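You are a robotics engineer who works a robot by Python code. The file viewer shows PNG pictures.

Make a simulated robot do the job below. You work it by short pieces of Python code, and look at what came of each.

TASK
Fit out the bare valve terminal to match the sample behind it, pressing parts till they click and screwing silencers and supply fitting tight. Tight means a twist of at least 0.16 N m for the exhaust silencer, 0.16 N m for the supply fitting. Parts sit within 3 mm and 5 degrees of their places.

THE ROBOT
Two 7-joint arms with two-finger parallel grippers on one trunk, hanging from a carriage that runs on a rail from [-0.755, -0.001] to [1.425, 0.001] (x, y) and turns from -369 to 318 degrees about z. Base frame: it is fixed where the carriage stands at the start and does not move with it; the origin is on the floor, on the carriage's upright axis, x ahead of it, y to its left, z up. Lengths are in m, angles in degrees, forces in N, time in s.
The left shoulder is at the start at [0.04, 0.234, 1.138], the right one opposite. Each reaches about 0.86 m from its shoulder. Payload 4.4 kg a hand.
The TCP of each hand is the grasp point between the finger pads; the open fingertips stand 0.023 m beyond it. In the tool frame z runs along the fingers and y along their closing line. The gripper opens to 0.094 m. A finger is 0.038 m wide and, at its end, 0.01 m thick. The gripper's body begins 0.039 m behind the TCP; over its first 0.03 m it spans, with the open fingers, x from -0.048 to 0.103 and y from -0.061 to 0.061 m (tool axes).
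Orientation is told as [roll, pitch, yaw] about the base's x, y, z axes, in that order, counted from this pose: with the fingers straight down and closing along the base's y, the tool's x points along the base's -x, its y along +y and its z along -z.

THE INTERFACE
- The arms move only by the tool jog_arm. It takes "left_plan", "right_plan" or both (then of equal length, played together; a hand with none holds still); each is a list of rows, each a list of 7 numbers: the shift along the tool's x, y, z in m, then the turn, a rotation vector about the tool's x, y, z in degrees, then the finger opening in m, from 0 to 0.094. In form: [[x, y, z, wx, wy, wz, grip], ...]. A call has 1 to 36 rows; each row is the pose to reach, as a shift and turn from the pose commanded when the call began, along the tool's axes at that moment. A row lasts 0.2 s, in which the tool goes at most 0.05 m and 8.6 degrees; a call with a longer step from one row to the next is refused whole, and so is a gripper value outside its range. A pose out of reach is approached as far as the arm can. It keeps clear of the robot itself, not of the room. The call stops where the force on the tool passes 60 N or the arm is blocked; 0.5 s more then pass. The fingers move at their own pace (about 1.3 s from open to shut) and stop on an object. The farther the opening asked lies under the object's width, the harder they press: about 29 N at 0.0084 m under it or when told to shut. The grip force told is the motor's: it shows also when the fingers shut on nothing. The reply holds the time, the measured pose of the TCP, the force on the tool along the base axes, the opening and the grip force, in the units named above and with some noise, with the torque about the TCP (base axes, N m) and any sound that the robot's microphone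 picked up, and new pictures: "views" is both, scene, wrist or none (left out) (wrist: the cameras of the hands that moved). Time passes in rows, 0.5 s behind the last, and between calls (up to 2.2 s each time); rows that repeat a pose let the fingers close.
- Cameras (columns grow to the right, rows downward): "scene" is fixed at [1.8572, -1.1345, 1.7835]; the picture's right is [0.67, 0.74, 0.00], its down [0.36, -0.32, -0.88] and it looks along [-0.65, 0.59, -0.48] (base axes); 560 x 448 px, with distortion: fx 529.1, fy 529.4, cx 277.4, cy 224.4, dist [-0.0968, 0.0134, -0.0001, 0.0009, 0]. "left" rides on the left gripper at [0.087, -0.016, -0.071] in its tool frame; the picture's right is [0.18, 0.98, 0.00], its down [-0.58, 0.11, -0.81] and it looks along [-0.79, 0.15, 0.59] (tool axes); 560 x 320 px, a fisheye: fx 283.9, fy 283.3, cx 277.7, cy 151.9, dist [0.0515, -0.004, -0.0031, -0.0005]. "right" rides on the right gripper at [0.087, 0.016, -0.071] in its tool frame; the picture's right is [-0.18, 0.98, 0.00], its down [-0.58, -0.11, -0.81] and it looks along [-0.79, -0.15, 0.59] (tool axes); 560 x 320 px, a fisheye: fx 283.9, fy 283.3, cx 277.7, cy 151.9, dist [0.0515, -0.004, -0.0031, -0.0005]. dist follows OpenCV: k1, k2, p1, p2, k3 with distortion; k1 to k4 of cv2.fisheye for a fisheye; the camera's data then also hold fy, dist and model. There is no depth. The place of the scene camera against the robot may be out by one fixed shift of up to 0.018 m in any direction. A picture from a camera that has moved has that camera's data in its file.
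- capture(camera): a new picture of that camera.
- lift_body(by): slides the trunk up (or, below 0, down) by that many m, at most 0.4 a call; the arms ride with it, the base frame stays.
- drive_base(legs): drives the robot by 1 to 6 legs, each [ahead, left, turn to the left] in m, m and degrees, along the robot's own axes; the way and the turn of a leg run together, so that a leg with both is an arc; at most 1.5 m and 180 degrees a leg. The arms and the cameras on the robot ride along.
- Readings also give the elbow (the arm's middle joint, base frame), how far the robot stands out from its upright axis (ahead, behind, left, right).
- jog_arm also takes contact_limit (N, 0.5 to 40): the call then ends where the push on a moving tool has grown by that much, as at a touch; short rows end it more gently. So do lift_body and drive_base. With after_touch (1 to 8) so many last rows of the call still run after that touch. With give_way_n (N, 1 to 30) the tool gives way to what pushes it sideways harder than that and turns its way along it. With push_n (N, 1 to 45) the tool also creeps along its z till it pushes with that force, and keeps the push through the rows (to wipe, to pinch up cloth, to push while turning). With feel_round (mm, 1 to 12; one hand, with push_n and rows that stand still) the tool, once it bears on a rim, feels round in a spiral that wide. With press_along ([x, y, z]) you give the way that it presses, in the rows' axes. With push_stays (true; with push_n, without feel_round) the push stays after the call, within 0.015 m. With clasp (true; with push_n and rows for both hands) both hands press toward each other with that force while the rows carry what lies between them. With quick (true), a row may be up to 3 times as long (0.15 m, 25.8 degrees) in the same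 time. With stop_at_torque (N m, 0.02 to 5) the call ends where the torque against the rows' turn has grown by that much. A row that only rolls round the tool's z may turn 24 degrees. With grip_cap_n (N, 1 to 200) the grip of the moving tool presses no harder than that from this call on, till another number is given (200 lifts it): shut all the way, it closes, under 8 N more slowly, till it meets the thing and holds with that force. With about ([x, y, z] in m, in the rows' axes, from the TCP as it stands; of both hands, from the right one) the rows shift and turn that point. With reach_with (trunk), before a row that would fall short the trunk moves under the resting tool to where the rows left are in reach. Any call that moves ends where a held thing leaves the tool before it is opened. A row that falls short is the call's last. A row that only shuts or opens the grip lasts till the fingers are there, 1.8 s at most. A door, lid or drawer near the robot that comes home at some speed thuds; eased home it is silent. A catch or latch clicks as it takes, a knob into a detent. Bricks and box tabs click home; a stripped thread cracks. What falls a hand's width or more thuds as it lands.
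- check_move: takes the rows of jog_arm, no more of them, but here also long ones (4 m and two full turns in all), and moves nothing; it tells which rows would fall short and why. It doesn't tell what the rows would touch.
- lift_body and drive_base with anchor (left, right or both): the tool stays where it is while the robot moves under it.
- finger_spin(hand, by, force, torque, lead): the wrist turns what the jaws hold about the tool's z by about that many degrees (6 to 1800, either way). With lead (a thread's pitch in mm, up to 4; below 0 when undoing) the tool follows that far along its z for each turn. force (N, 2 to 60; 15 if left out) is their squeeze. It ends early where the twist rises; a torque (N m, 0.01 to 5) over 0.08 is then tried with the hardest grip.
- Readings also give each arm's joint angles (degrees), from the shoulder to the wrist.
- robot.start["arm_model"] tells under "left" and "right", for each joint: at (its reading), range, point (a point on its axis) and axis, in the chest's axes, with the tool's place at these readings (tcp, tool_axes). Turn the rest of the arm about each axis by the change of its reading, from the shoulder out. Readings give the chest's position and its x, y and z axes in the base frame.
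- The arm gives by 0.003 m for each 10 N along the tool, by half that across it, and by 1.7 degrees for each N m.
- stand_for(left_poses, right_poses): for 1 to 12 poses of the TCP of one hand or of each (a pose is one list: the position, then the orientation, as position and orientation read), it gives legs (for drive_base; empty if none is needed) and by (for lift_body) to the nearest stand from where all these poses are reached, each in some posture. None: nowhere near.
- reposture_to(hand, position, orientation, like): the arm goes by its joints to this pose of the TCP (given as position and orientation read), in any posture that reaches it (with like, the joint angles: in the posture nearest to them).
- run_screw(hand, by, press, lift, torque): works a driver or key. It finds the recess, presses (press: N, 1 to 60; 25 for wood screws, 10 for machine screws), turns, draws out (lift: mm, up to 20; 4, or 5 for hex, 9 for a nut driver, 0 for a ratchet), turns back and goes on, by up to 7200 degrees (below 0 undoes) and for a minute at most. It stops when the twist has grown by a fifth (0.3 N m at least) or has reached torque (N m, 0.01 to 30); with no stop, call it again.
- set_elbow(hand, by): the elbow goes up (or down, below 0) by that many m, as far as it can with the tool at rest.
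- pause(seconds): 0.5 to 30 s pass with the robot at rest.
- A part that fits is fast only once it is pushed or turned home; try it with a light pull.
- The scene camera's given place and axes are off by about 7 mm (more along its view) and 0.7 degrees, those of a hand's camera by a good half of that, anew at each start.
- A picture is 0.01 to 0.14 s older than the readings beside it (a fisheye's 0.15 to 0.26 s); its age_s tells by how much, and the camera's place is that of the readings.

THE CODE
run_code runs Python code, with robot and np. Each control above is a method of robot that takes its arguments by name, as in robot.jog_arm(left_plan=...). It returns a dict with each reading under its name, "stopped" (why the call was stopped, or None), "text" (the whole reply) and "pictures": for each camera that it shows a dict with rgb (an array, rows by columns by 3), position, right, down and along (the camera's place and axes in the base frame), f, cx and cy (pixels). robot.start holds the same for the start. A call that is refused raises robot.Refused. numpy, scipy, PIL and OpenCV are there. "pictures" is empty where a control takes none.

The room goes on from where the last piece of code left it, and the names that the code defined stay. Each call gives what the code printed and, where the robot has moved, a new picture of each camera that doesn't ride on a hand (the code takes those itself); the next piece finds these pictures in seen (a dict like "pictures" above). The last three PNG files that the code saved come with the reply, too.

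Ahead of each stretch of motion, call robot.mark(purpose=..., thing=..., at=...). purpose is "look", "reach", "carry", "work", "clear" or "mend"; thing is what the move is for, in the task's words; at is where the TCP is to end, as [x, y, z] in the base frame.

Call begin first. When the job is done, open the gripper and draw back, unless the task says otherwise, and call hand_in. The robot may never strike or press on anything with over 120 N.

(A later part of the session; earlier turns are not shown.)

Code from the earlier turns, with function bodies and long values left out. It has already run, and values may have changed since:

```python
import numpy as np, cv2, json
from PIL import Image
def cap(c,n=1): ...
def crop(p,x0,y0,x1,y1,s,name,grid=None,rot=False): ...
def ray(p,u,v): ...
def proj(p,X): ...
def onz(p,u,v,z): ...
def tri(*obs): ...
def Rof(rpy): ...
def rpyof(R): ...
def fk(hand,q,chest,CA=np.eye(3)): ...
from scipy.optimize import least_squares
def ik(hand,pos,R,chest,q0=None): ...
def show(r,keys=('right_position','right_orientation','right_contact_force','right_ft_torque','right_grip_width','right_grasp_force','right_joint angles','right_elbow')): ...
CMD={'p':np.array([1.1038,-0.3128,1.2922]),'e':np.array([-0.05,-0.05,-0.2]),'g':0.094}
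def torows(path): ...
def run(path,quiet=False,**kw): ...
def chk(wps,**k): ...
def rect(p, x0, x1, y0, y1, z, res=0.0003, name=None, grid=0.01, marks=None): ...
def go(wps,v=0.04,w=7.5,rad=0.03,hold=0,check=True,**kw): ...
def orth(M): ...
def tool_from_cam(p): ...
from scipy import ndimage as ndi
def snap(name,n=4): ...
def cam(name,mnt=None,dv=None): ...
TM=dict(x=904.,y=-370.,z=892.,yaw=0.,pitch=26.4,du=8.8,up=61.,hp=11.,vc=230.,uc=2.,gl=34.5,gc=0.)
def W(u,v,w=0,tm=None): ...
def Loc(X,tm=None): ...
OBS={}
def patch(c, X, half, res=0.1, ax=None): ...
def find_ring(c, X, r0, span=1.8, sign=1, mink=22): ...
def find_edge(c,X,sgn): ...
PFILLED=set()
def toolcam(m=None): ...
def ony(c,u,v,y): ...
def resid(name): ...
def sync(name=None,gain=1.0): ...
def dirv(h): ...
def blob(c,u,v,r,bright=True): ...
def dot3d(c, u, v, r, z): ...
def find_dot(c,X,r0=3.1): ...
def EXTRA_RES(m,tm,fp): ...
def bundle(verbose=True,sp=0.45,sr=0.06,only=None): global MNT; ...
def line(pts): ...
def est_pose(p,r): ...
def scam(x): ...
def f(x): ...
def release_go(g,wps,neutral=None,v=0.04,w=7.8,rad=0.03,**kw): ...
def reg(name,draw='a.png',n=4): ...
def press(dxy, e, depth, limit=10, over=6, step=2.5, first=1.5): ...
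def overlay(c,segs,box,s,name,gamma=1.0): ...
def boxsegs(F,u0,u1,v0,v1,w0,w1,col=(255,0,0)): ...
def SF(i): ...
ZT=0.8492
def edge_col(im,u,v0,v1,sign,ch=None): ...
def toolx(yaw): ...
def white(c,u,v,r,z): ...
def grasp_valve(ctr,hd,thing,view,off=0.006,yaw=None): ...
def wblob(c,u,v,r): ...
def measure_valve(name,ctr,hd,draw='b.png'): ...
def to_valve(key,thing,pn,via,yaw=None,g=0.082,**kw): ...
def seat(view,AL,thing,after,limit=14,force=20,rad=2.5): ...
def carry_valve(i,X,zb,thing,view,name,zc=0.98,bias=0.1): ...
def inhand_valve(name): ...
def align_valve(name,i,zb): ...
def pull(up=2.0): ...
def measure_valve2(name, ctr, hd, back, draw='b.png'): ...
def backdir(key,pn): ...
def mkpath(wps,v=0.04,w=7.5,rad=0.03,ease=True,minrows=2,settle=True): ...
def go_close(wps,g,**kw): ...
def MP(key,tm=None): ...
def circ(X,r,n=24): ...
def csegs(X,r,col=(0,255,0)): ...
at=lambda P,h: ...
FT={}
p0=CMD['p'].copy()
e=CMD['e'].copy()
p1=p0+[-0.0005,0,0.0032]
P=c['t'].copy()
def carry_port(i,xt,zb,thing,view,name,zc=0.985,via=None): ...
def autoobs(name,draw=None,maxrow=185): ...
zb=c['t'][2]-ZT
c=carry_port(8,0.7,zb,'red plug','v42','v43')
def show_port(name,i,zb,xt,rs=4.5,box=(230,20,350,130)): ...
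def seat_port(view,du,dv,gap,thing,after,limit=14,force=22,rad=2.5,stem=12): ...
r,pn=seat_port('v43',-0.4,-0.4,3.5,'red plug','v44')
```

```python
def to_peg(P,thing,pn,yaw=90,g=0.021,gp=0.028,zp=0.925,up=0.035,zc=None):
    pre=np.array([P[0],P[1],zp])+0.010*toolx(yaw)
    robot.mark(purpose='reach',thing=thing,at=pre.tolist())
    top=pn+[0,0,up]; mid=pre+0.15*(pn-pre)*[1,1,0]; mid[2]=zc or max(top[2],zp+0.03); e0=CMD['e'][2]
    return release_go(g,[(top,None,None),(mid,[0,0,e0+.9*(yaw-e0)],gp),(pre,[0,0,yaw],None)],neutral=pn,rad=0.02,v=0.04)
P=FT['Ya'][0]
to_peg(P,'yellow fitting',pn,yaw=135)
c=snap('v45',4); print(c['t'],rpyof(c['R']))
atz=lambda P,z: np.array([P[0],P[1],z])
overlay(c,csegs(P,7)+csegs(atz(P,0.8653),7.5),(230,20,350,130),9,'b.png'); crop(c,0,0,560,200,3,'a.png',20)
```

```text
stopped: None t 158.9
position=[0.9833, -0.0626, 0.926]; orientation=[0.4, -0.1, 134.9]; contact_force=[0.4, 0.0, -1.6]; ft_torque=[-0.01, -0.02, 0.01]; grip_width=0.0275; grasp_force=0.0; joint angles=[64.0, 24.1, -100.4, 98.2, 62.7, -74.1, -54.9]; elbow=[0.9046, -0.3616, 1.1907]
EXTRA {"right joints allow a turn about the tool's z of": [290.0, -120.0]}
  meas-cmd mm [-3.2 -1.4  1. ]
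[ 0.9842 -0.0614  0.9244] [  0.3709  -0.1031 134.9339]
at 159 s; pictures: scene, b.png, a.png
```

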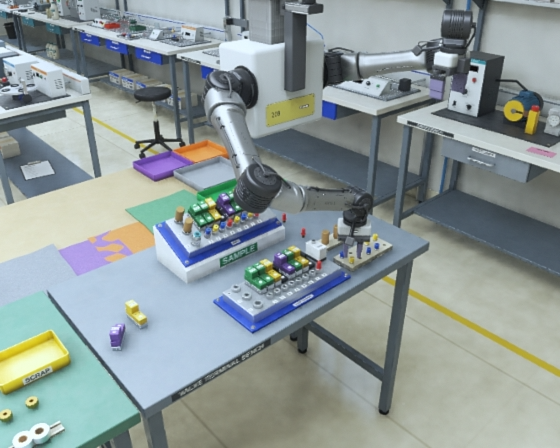

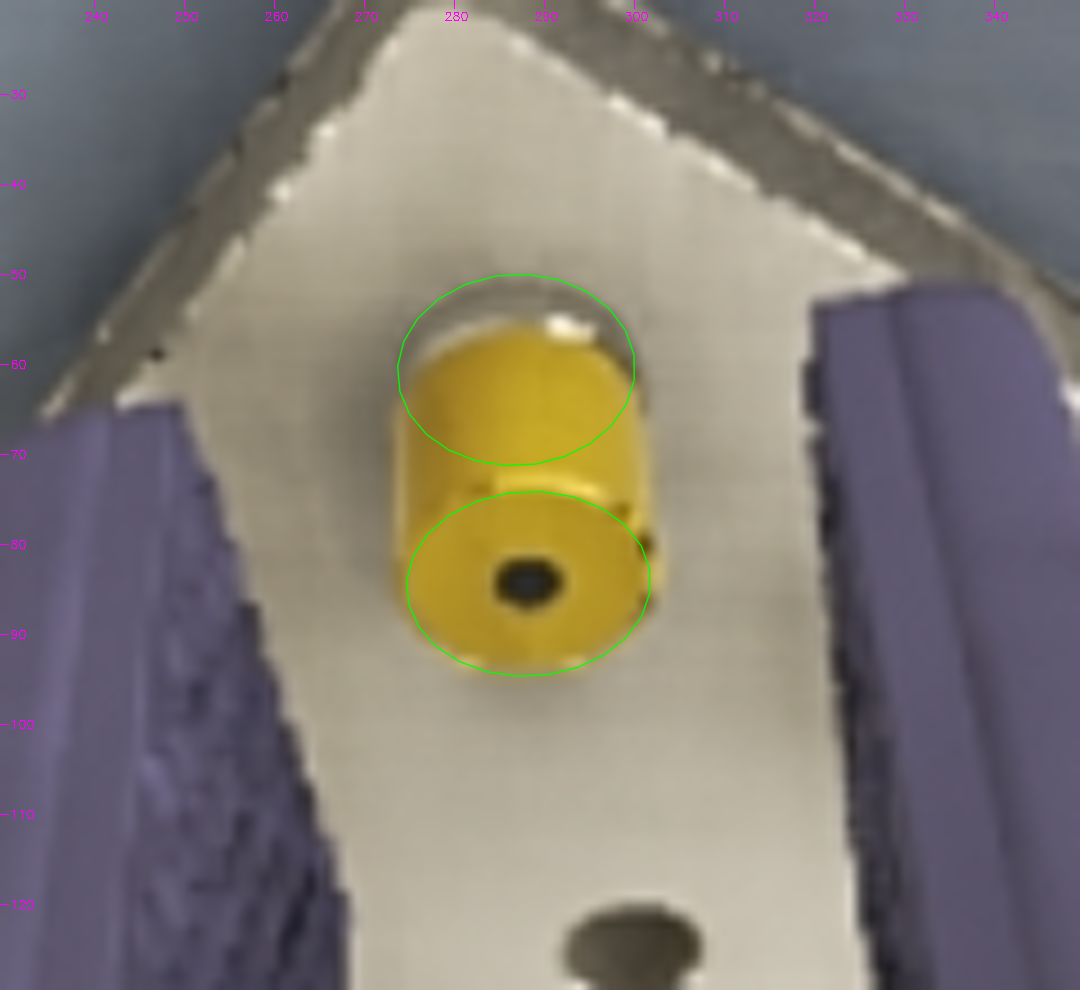

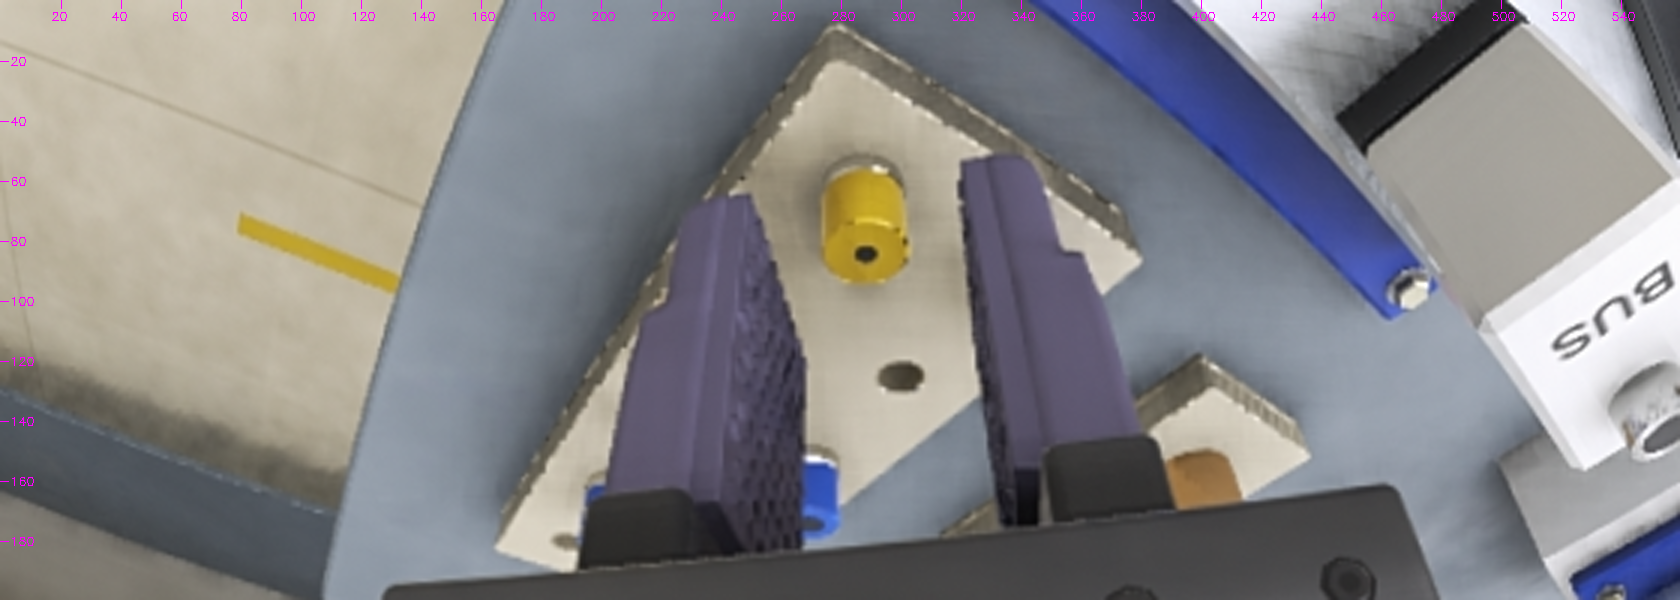

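```python
def darkdot(c,X,r,search=4):
    # centre of the dark bore on a fitting's top, at X's height
    for it in range(4):
        a,U,Vv,eu,ev,ok=patch(c,X,r+search,0.15); g=a.max(2); rr=np.hypot(U,Vv)
        if it==0:
            sm=ndi.gaussian_filter(g,r/0.15*.5); sm[rr>search]=1e9; j=np.unravel_index(sm.argmin(),sm.shape); X=X+(U[j]*eu+Vv[j]*ev)/1000; continue
        fg=np.median(g[rr<r*.5]); bg=np.median(g[(rr>r+.9)&(rr<r+1.8)]); w=np.clip(((bg-g)/(bg-fg)-.3)/.4,0,1)*(rr<r+1.3); X=X+((w*U).sum()*eu+(w*Vv).sum()*ev)/w.sum()/1000
    return X,np.sqrt(w.sum()*.15**2/np.pi)
ZF=0.8864; ZR=0.8653
def grasp_fit(P,r,thing,view,name,yaw=90):
    c=cam(view); X,rd=darkdot(c,atz(P,ZF),r); print('top',X,round(rd,2),'vs',((X-atz(P,ZF))*1000).round(1))
    assert np.linalg.norm(X[:2]-P[:2])<0.004
    sync(view,0.9); tg=atz(X,ZR+0.0285)
    robot.mark(purpose='reach',thing=thing,at=tg.tolist())
    go_close([(tg+[0,0,0.014],[0,0,yaw],0.026),(tg,None,None)],0.0,v=0.02,rad=0.008)
    c=snap(name,4); X,rd=darkdot(c,atz(c['t'],ZF),r); Xt=c['R'].T@(X-c['t'])*1000; zb=c['t'][2]-ZR+0.012; print('in hand',Xt.round(2),round(rd,2),'zb',zb)
    overlay(c,csegs(X,7.3)+csegs(X,r)+csegs(atz(X,ZR),7.5),(230,40,350,150),8,'c.png',.8)
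    return Xt,zb
Xt,zb=grasp_fit(P,2.0,'yellow fitting','v45','v46',yaw=135)
```

```text
top [ 0.9796 -0.0543  0.8864] 1.88 vs [ 0.2 -0.2  0. ]
stopped: None t 160.6
position=[0.9801, -0.0543, 0.8947]; orientation=[0.0, 0.0, 135.2]; contact_force=[-0.6, -0.4, 0.7]; ft_torque=[0.0, -0.02, 0.01]; grip_width=0.0146; grasp_force=29.4; joint angles=[61.2, 22.2, -101.5, 94.7, 60.0, -71.7, -55.2]; elbow=[0.9005, -0.3489, 1.1709]
EXTRA {"right joints allow a turn about the tool's z of": [280.0, -130.0]}
  meas-cmd mm [0.5 0.  0.9]
in hand [0.01 0.26 7.24] 1.89 zb 0.040336275593348056
at 161 s; pictures: scene, c.png
```

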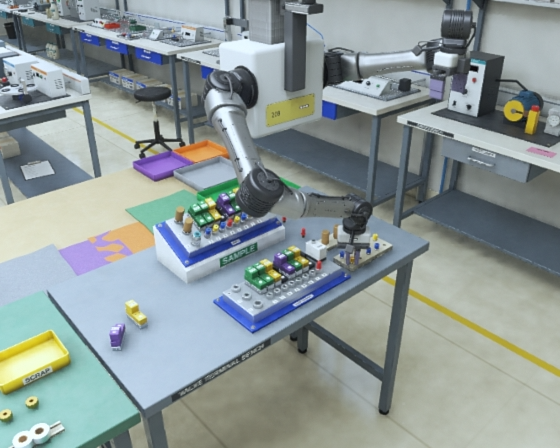

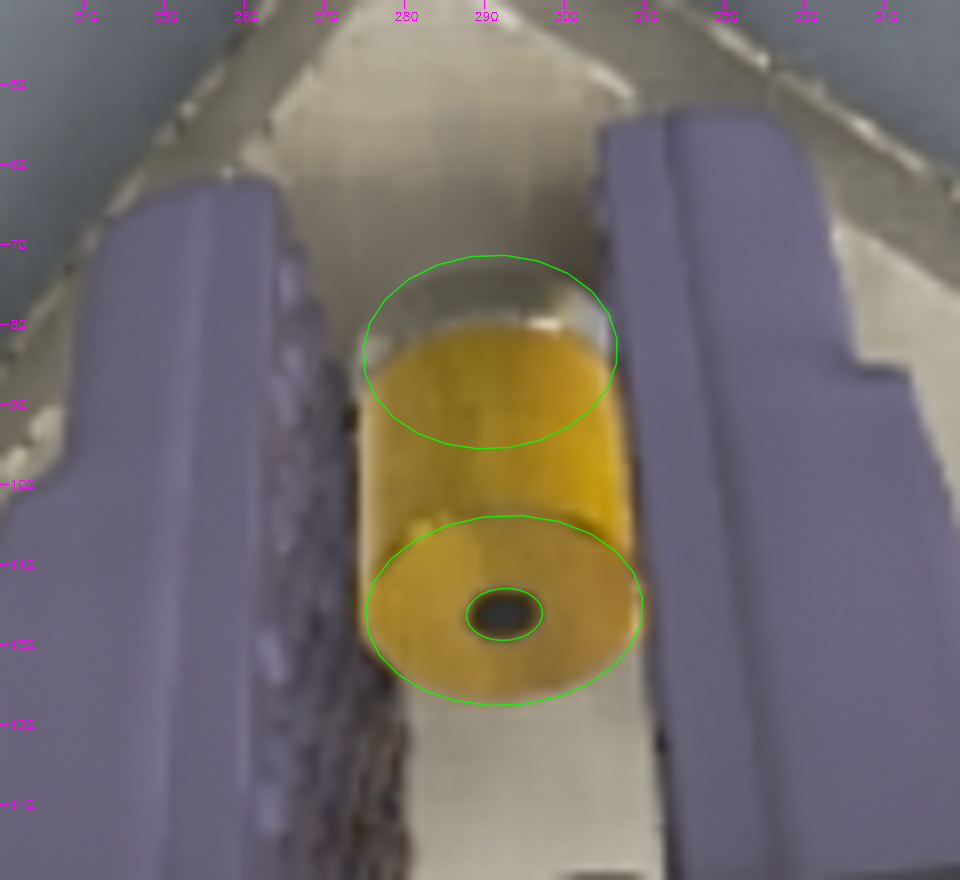

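```python
c=carry_port(7,Xt[0],zb,'yellow fitting','v46','v47',zc=0.978)
show_port('v47',7,zb,Xt[0],box=(230,0,350,130)); print(CMD['last']['right_contact_force'])
```

```text
stopped: None t 163.5
position=[0.9723, -0.2158, 0.9478]; orientation=[-0.4, 0.0, 90.1]; contact_force=[0.1, 0.0, -0.5]; ft_torque=[0.0, -0.02, -0.02]; grip_width=0.0146; grasp_force=28.7; joint angles=[60.3, 47.7, -93.6, 110.7, 60.9, -74.0, -22.4]; elbow=[0.8275, -0.491, 1.2141]
EXTRA {"right joints allow a turn about the tool's z of": [240.0, -160.0]}
  meas-cmd mm [2.3 0.1 2.1]
v47 [('w', 6), ('w', 7)] radii []
v47 [('w', 6), ('w', 7)] radii []
mount [-0.07 -5.85 -3.81 -0.21 -0.2   0.14] sd [0.23 0.2  0.65 0.04 0.05 0.07]
x=907.94(0.20) y=-378.01(0.21) z=890.26(0.64) yaw=0.00(0.07) pitch=27.01(0.03) du=9.00(0.02) up=61.94(0.10) hp=11.54(0.08) vc=236.76(0.31) uc=1.95(0.10) gl=36.04(0.06) gc=0.01(0.05) gz=-0.57(0.09)
v47 2 rms 0.13 max 0.19 ('w', 7) [-0.47  0.39  0.45  0.    0.01 -0.01]
tcp loc [ 62.74 162.13  56.49] [-0.43  0.1  90.13]
stem-hole [ 1.1  -0.04  4.62]
[0.1, 0.0, -0.5]
at 164 s; pictures: scene, a.png, b.png
```

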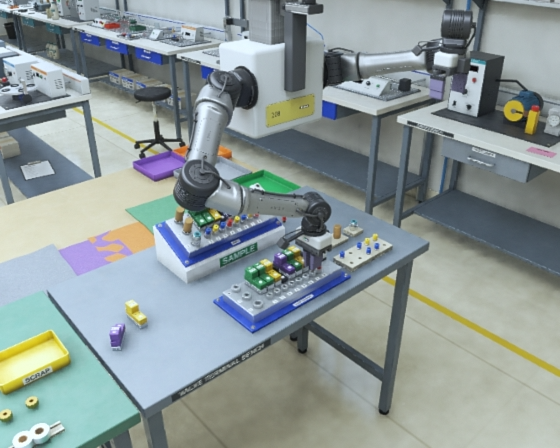

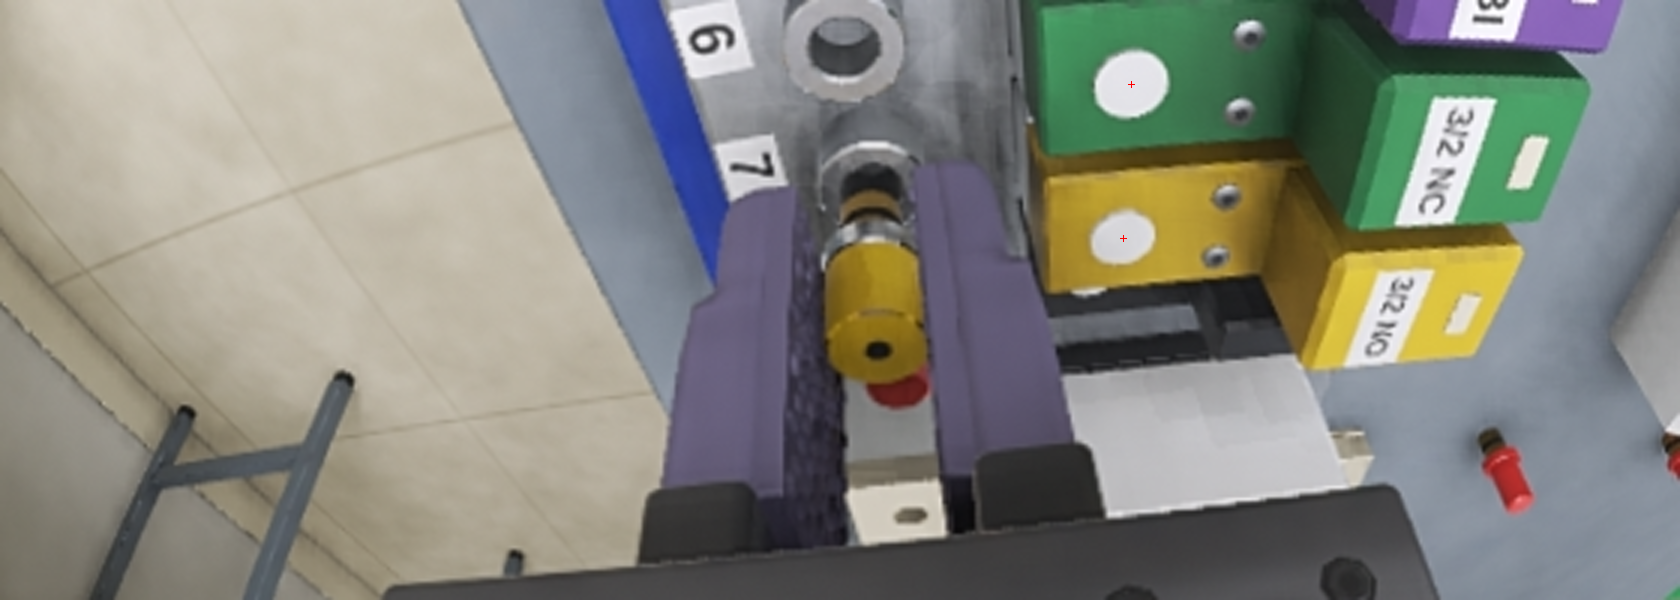

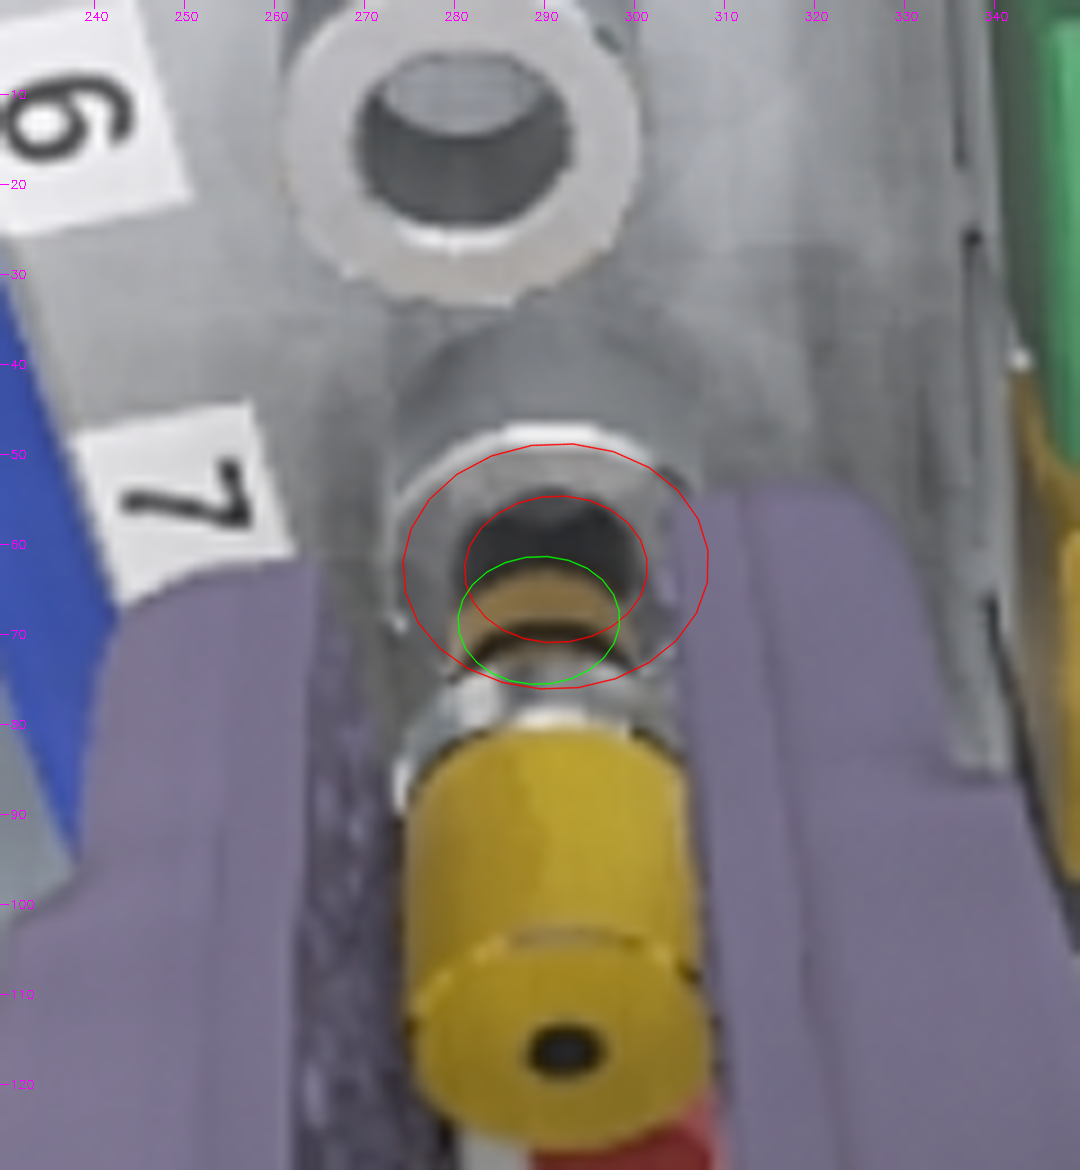

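```python
def find_ring(c,X,r0,span=1.8,sign=1,mink=17):
    X0=X.copy()
    for it in range(3):
        a,U,Vv,eu,ev,ok=patch(c,X,r0+span+.6,0.15)
        uv=proj(c,X)
        if not(3<uv[0]<556 and 6<uv[1]<300): return None
        g=ndi.gaussian_filter(a.mean(2),1.5); cc=(0-U[0,0])/0.15; pts=[]; rr=np.arange(r0-span,r0+span,0.05)
        for th in np.linspace(0,2*np.pi,32,endpoint=False):
            q=proj(c,X+(r0+span)*(np.cos(th)*eu+np.sin(th)*ev)/1000)
            if q[1]<1 or q[0]<1 or q[0]>558: continue
            pr=ndi.map_coordinates(g,[cc+rr*np.cos(th)/0.15,cc+rr*np.sin(th)/0.15],order=1); dg=ndi.gaussian_filter1d(pr,4,order=1)*sign*20; j=dg.argmax()
            if 0<j<len(rr)-1 and dg[j]>10: pts.append((rr[j]*np.cos(th),rr[j]*np.sin(th)))
        if len(pts)<mink: return None
        pts=np.array(pts); s=least_squares(lambda q:np.hypot(*(pts-q[:2]).T)-q[2],[0,0,r0],loss='soft_l1',f_scale=.15)
        X=X+(s.x[0]*eu+s.x[1]*ev)/1000
    if np.median(np.abs(s.fun))>.22 or abs(s.x[2]-r0)>.7 or np.linalg.norm(X-X0)>0.003: return None
    return proj(c,X),s.x[2]
for v in('v43','v47'):
    PF=set(PFILLED); PFILLED.difference_update({7} if v=='v43' else set()); autoobs(v); PFILLED.update(PF)
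for v in('v43','v44','v47'):
    for k in OBS[v]:
        if k[0]=='w': OBS[v][k]=(*OBS[v][k][:2],0.9)
bundle(sp=.5,sr=.08,only=['v43','v44','v47']); resid('v47'); resid('v43'); resid('v44')
show_port('v47',7,zb,Xt[0],box=(230,0,350,130)); print(Loc(cam('v47')['t']))
```

```text
v43 [('p', 7), ('w', 7)] radii [5.35]
v47 [('p', 6), ('w', 6), ('w', 7)] radii [5.37]
mount [-0.14 -5.81 -3.75 -0.21 -0.2   0.17] sd [0.22 0.2  0.65 0.04 0.05 0.07]
x=907.89(0.20) y=-377.99(0.21) z=890.24(0.64) yaw=-0.03(0.07) pitch=27.01(0.03) du=9.00(0.02) up=61.95(0.10) hp=11.51(0.07) vc=236.70(0.31) uc=1.95(0.10) gl=36.03(0.06) gc=0.01(0.05) gz=-0.58(0.09)
v43 2 rms 0.5 max 0.87 ('w', 7) [ 0.35  0.04 -0.1   0.01 -0.01  0.01]
v44 2 rms 0.36 max 0.7 ('w', 7) [ 0.17  0.31  0.16  0.01 -0.01  0.01]
v47 3 rms 0.49 max 0.94 ('w', 6) [-0.72  0.94  0.16  0.02  0.01  0.  ]
('p', 6) [280.8  15. ] [0.25 0.35]
('w', 6) [376.7  27.8] [-0.32 -0.94]
('w', 7) [373.9  79. ] [-0.27 -0.43]
('p', 7) [279.8  12.7] [0.  0.1]
('w', 7) [375.5  24.2] [-0.46 -0.87]
('p', 7) [279.5  29.1] [-0.01  0.14]
('w', 7) [385.1  44.2] [ 0.03 -0.7 ]
stem-hole [0.8  0.59 4.38]
[ 62.447  162.701   56.2285]
at 164 s; pictures: b.png
```

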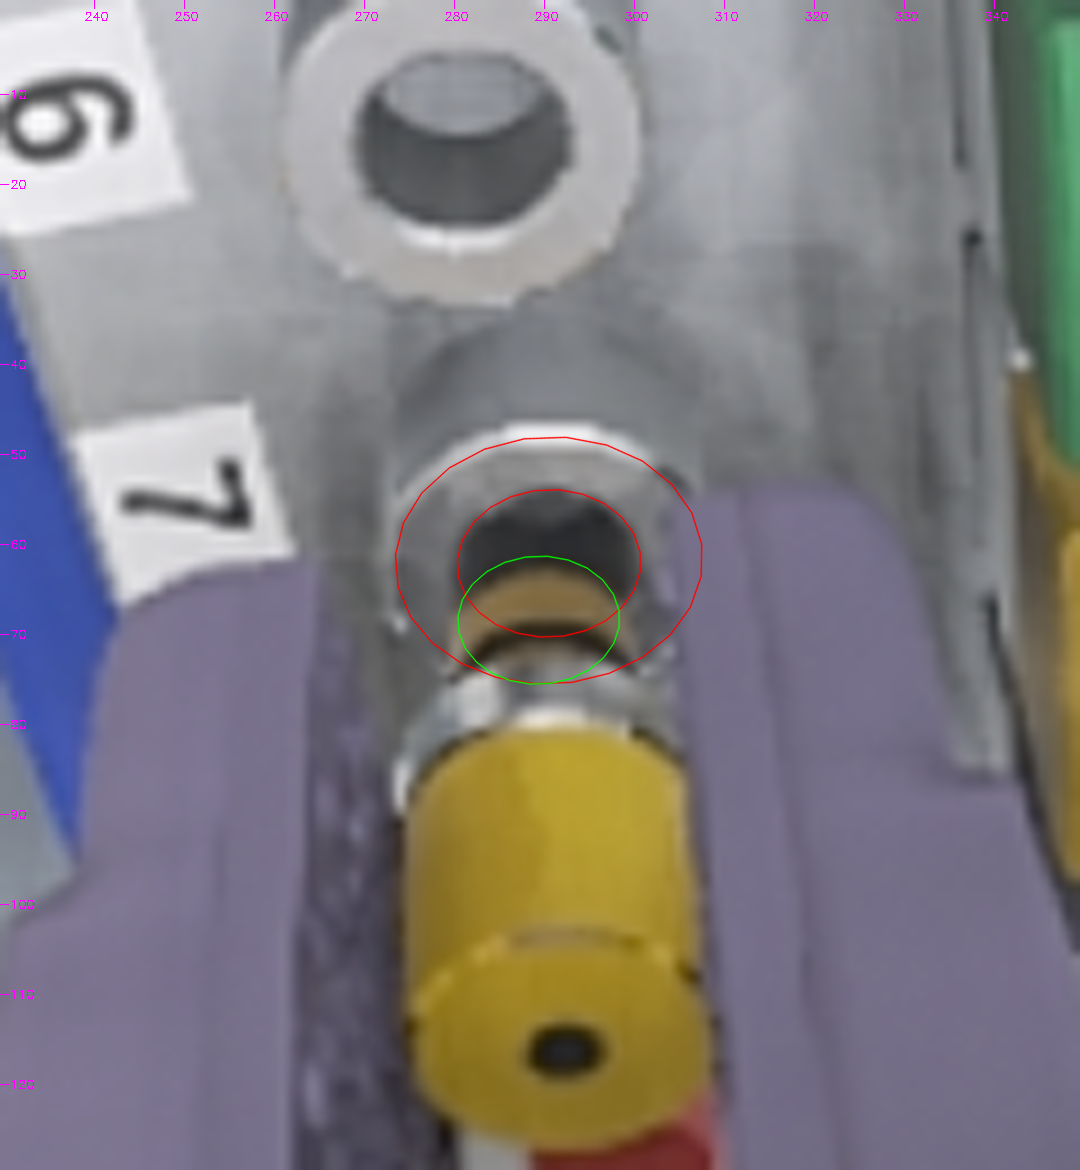

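```python
_MP2=MP
def MP(key,tm=None):
    tm=tm or TM
    if key[0]=='w': return W(23.95,(key[1]-1)*tm['pitch'],10.64 if key[1] in(4,8) else 32.15,tm)
    return _MP2(key,tm)
r,pn=seat_port('v47',-0.2,-0.9,4.4,'yellow fitting','v48')
show_port('v48',7,zb-0.012,Xt[0],7.5,box=(230,0,350,130))
```

```text
press: stopped in row 6 (right hand): | heard None | loc [ 63.  161.   49.5] [0.5, -0.1, 90.0] F [-1.0, 0.6, 0.2] T [0.05, 0.06, -0.04] gw 0.0146
feel: stopped in row 3 (right hand): it sank and bears again, or is held from two sides; the commanded pose is now the measured one | went [-0.0003, 0.0004, -0.0008] | heard snap | loc [ 61.4 161.8  39.5] 0.0146
v48 [('p', 6), ('w', 6), ('w', 7)] radii [5.34]
v48 [('p', 6), ('w', 6), ('w', 7)] radii [5.33]
mount [-0.1  -5.81 -3.78 -0.21 -0.21  0.16] sd [0.22 0.19 0.65 0.04 0.05 0.07]
x=907.90(0.20) y=-378.01(0.21) z=890.22(0.64) yaw=-0.03(0.07) pitch=27.01(0.03) du=9.00(0.02) up=61.96(0.09) hp=11.52(0.07) vc=236.75(0.30) uc=1.95(0.10) gl=36.04(0.06) gc=0.01(0.05) gz=-0.57(0.09)
v48 3 rms 0.26 max 0.48 ('w', 6) [ 0.09  0.02 -0.37  0.01 -0.    0.  ]
tcp loc [ 62.17 161.82  39.92] [ 0.21 -0.07 89.77]
pull: dz 0.1 F [2.7, 0.4, -7.0] heard None
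stem-hole [ 0.11 -0.23  0.06]
at 168 s; pictures: scene, a.png, b.png
```

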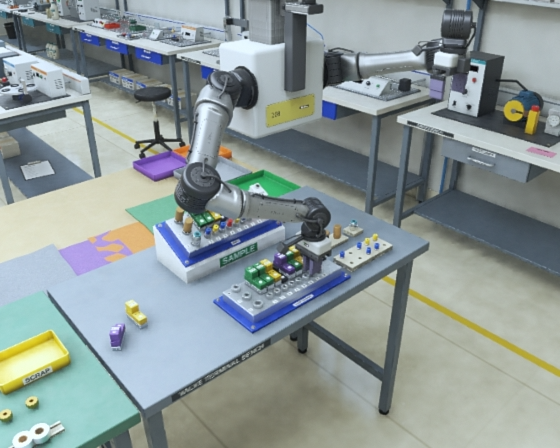

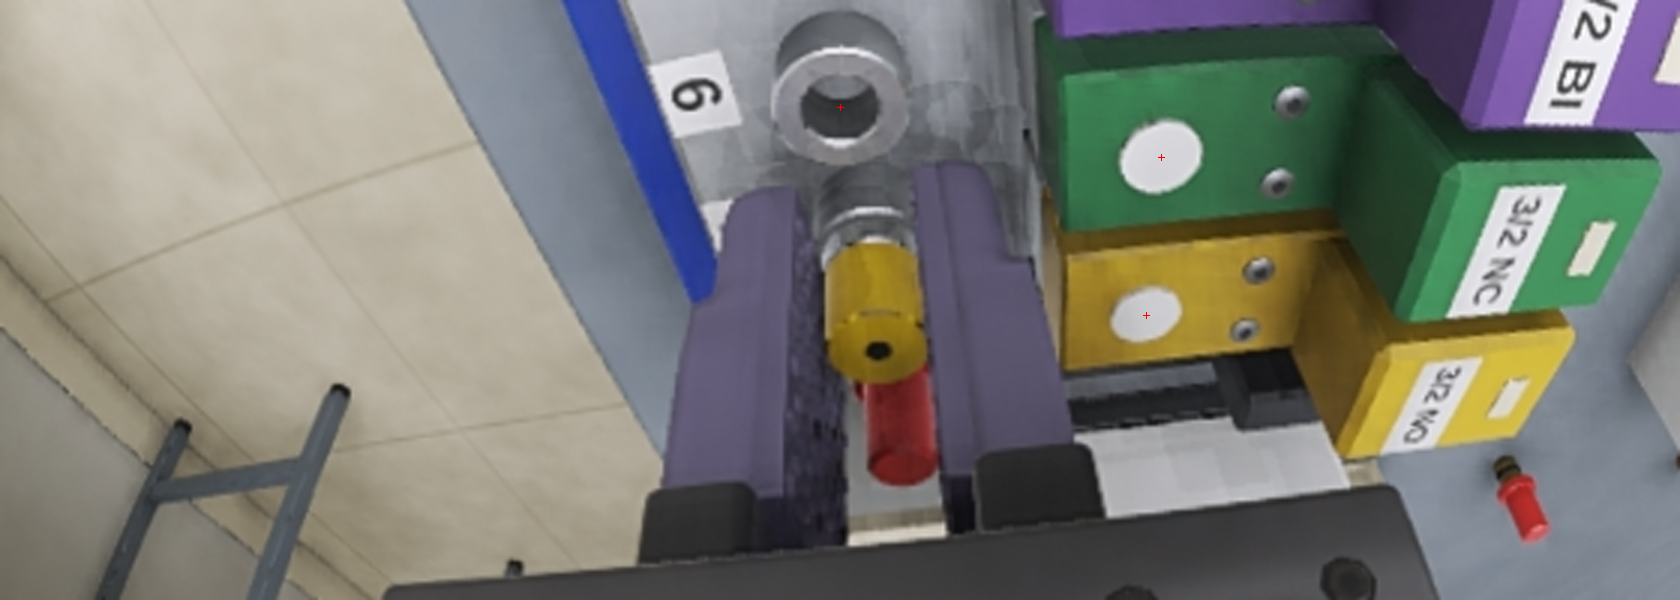

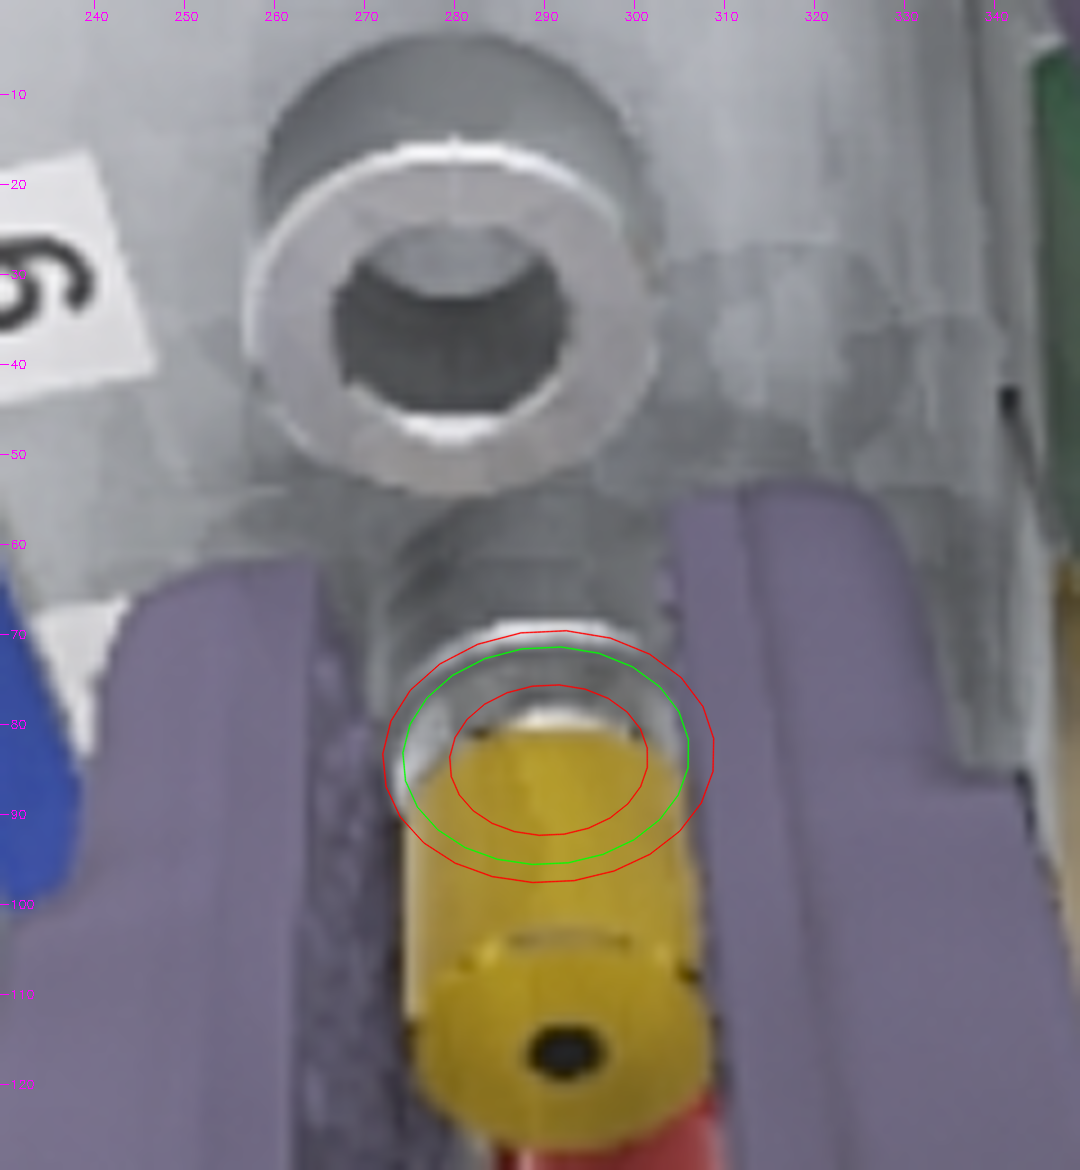

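```python
def sync(name=None,gain=1.0,ge=0.4):
    if name: c=cam(name); t,R=c['t'],c['R']
    else:
        r=CMD['last']; t=np.array(r['right_position']); R=Rof(r['right_orientation'])
    e=rpyof(R); e[2]+=360*np.round((CMD['e'][2]-e[2])/360)
    CMD['p']=CMD['p']+gain*(t-CMD['p']); CMD['e']=CMD['e']+ge*(e-CMD['e'])
P=FT['B3'][0]
to_peg(P,'blue fitting',pn,g=0.023,up=0.04)
c=snap('v49',4); print(c['t'],rpyof(c['R'])); crop(c,0,0,560,200,3,'a.png',20)
Xt,zb=grasp_fit(P,4.0,'blue fitting','v49','v50')
```

```text
stopped: None t 171.4
position=[0.9803, 0.0164, 0.9257]; orientation=[0.0, -0.1, 89.8]; contact_force=[0.7, -0.5, 0.3]; ft_torque=[0.06, 0.02, -0.01]; grip_width=0.0276; grasp_force=0.1; joint angles=[58.2, 13.7, -93.1, 91.5, 58.5, -80.8, -8.8]; elbow=[0.9039, -0.2954, 1.1544]
EXTRA {"right joints allow a turn about the tool's z of": [220.0, -170.0]}
  meas-cmd mm [ 0.7 -0.1  0.7]
[0.9801 0.0169 0.9259] [ 0.0126 -0.0679 89.8351]
top [0.9793 0.0255 0.8864] 3.81 vs [-0.3 -1.1  0. ]
stopped: None t 173.4
position=[0.9796, 0.0256, 0.8935]; orientation=[0.1, 0.0, 89.8]; contact_force=[0.6, 0.3, -0.6]; ft_torque=[0.01, -0.02, -0.04]; grip_width=0.0144; grasp_force=28.9; joint angles=[55.7, 11.5, -94.2, 86.3, 56.6, -78.0, -10.3]; elbow=[0.8988, -0.2779, 1.1388]
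EXTRA {"right joints allow a turn about the tool's z of": [220.0, -170.0]}
  meas-cmd mm [ 0.3  0.1 -0.3]
in hand [-0.77  0.08  7.46] 3.92 zb 0.04056057002650658
at 173 s; pictures: scene, a.png, c.png
```

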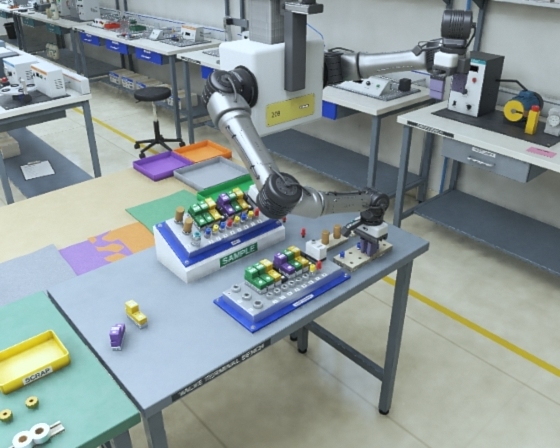

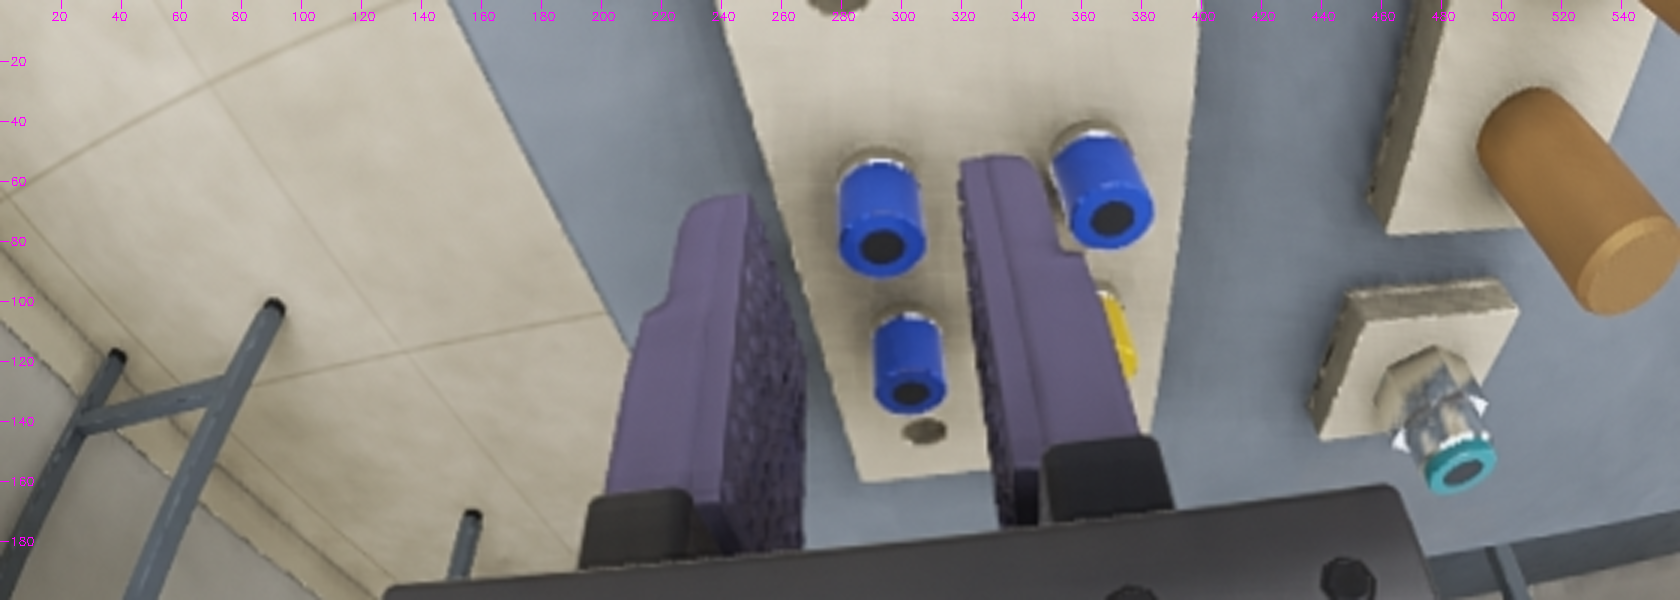

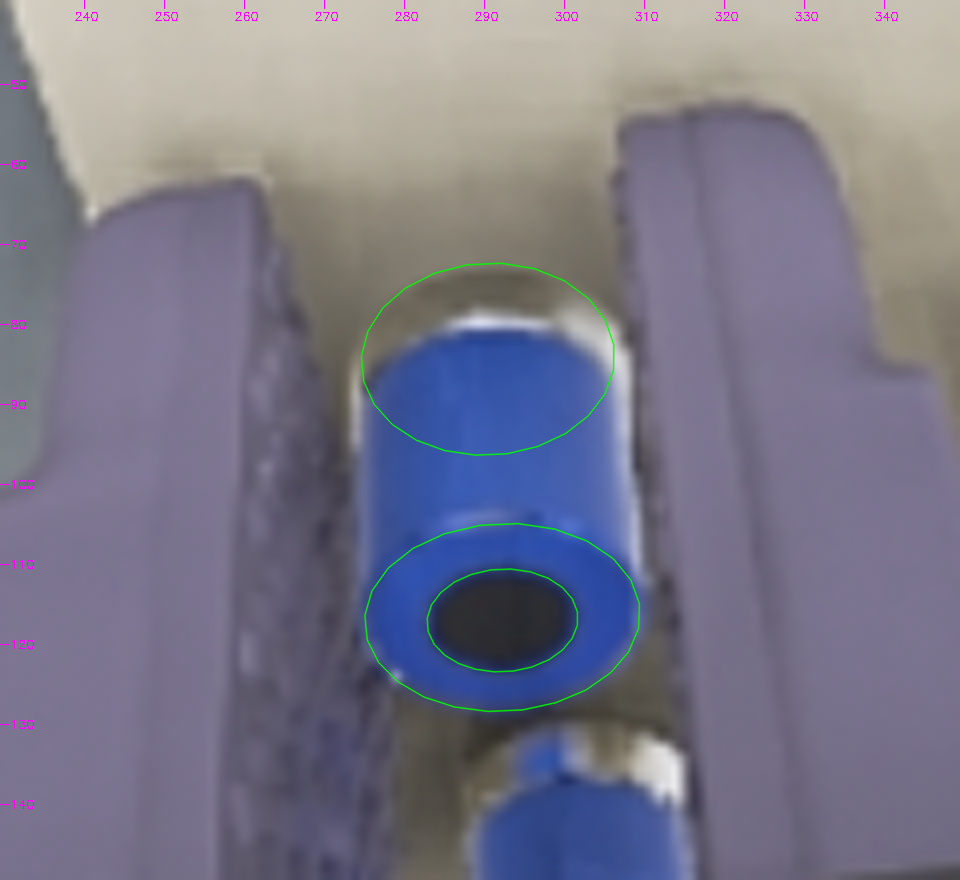

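```python
def align_port(name,i,zb,r):
    c=cam(name); X0=c['t']+c['R']@[0,0,zb-0.0331]; X,rd=darkdot(c,X0,r); Xt=c['R'].T@(X-c['t'])*1000
    L=Loc(c['t']); du=TM['up']+0.2-L[0]; dv=(i-1)*TM['pitch']+Xt[0]-0.25-L[1]; gap=L[2]-zb*1000-TM['hp']
    print('in hand',Xt.round(2),round(rd,2),'du,dv,gap',round(du,2),round(dv,2),round(gap,2)); show_port(name,i,zb,Xt[0],box=(230,0,350,130)); return du,dv,gap
c=carry_port(6,Xt[0]-.25,zb,'blue fitting','v50','v51',zc=0.978)
AP=align_port('v51',6,zb,4.0)
```

```text
stopped: None t 176.5
position=[0.97, -0.2445, 0.9463]; orientation=[0.1, 0.0, 89.8]; contact_force=[1.1, -0.2, -0.6]; ft_torque=[-0.01, -0.02, -0.02]; grip_width=0.0144; grasp_force=29.6; joint angles=[58.7, 51.2, -91.7, 110.5, 61.6, -73.2, -26.2]; elbow=[0.8094, -0.5074, 1.2161]
EXTRA {"right joints allow a turn about the tool's z of": [240.0, -150.0]}
  meas-cmd mm [-0.1 -0.5  0.5]
v51 [('p', 5), ('w', 5), ('w', 6), ('w', 7)] radii [5.33]
v51 [('p', 5), ('w', 5), ('w', 6), ('w', 7)] radii [5.31]
mount [-0.12 -5.8  -3.77 -0.21 -0.2   0.17] sd [0.22 0.19 0.65 0.04 0.05 0.07]
x=907.89(0.20) y=-378.01(0.21) z=890.22(0.64) yaw=-0.03(0.07) pitch=27.01(0.03) du=9.00(0.02) up=61.97(0.09) hp=11.51(0.07) vc=236.73(0.29) uc=1.95(0.10) gl=36.04(0.06) gc=0.01(0.05) gz=-0.58(0.09)
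v51 4 rms 0.19 max 0.34 ('w', 7) [ 0.22  0.26 -0.38 -0.   -0.   -0.01]
tcp loc [ 62.49 134.01  55.42] [ 0.01 -0.   89.86]
in hand [-0.92  0.07  7.46] 3.9 du,dv,gap -0.32 -0.13 3.35
stem-hole [ 0.52 -0.12  3.35]
at 177 s; pictures: scene, a.png, b.png
```

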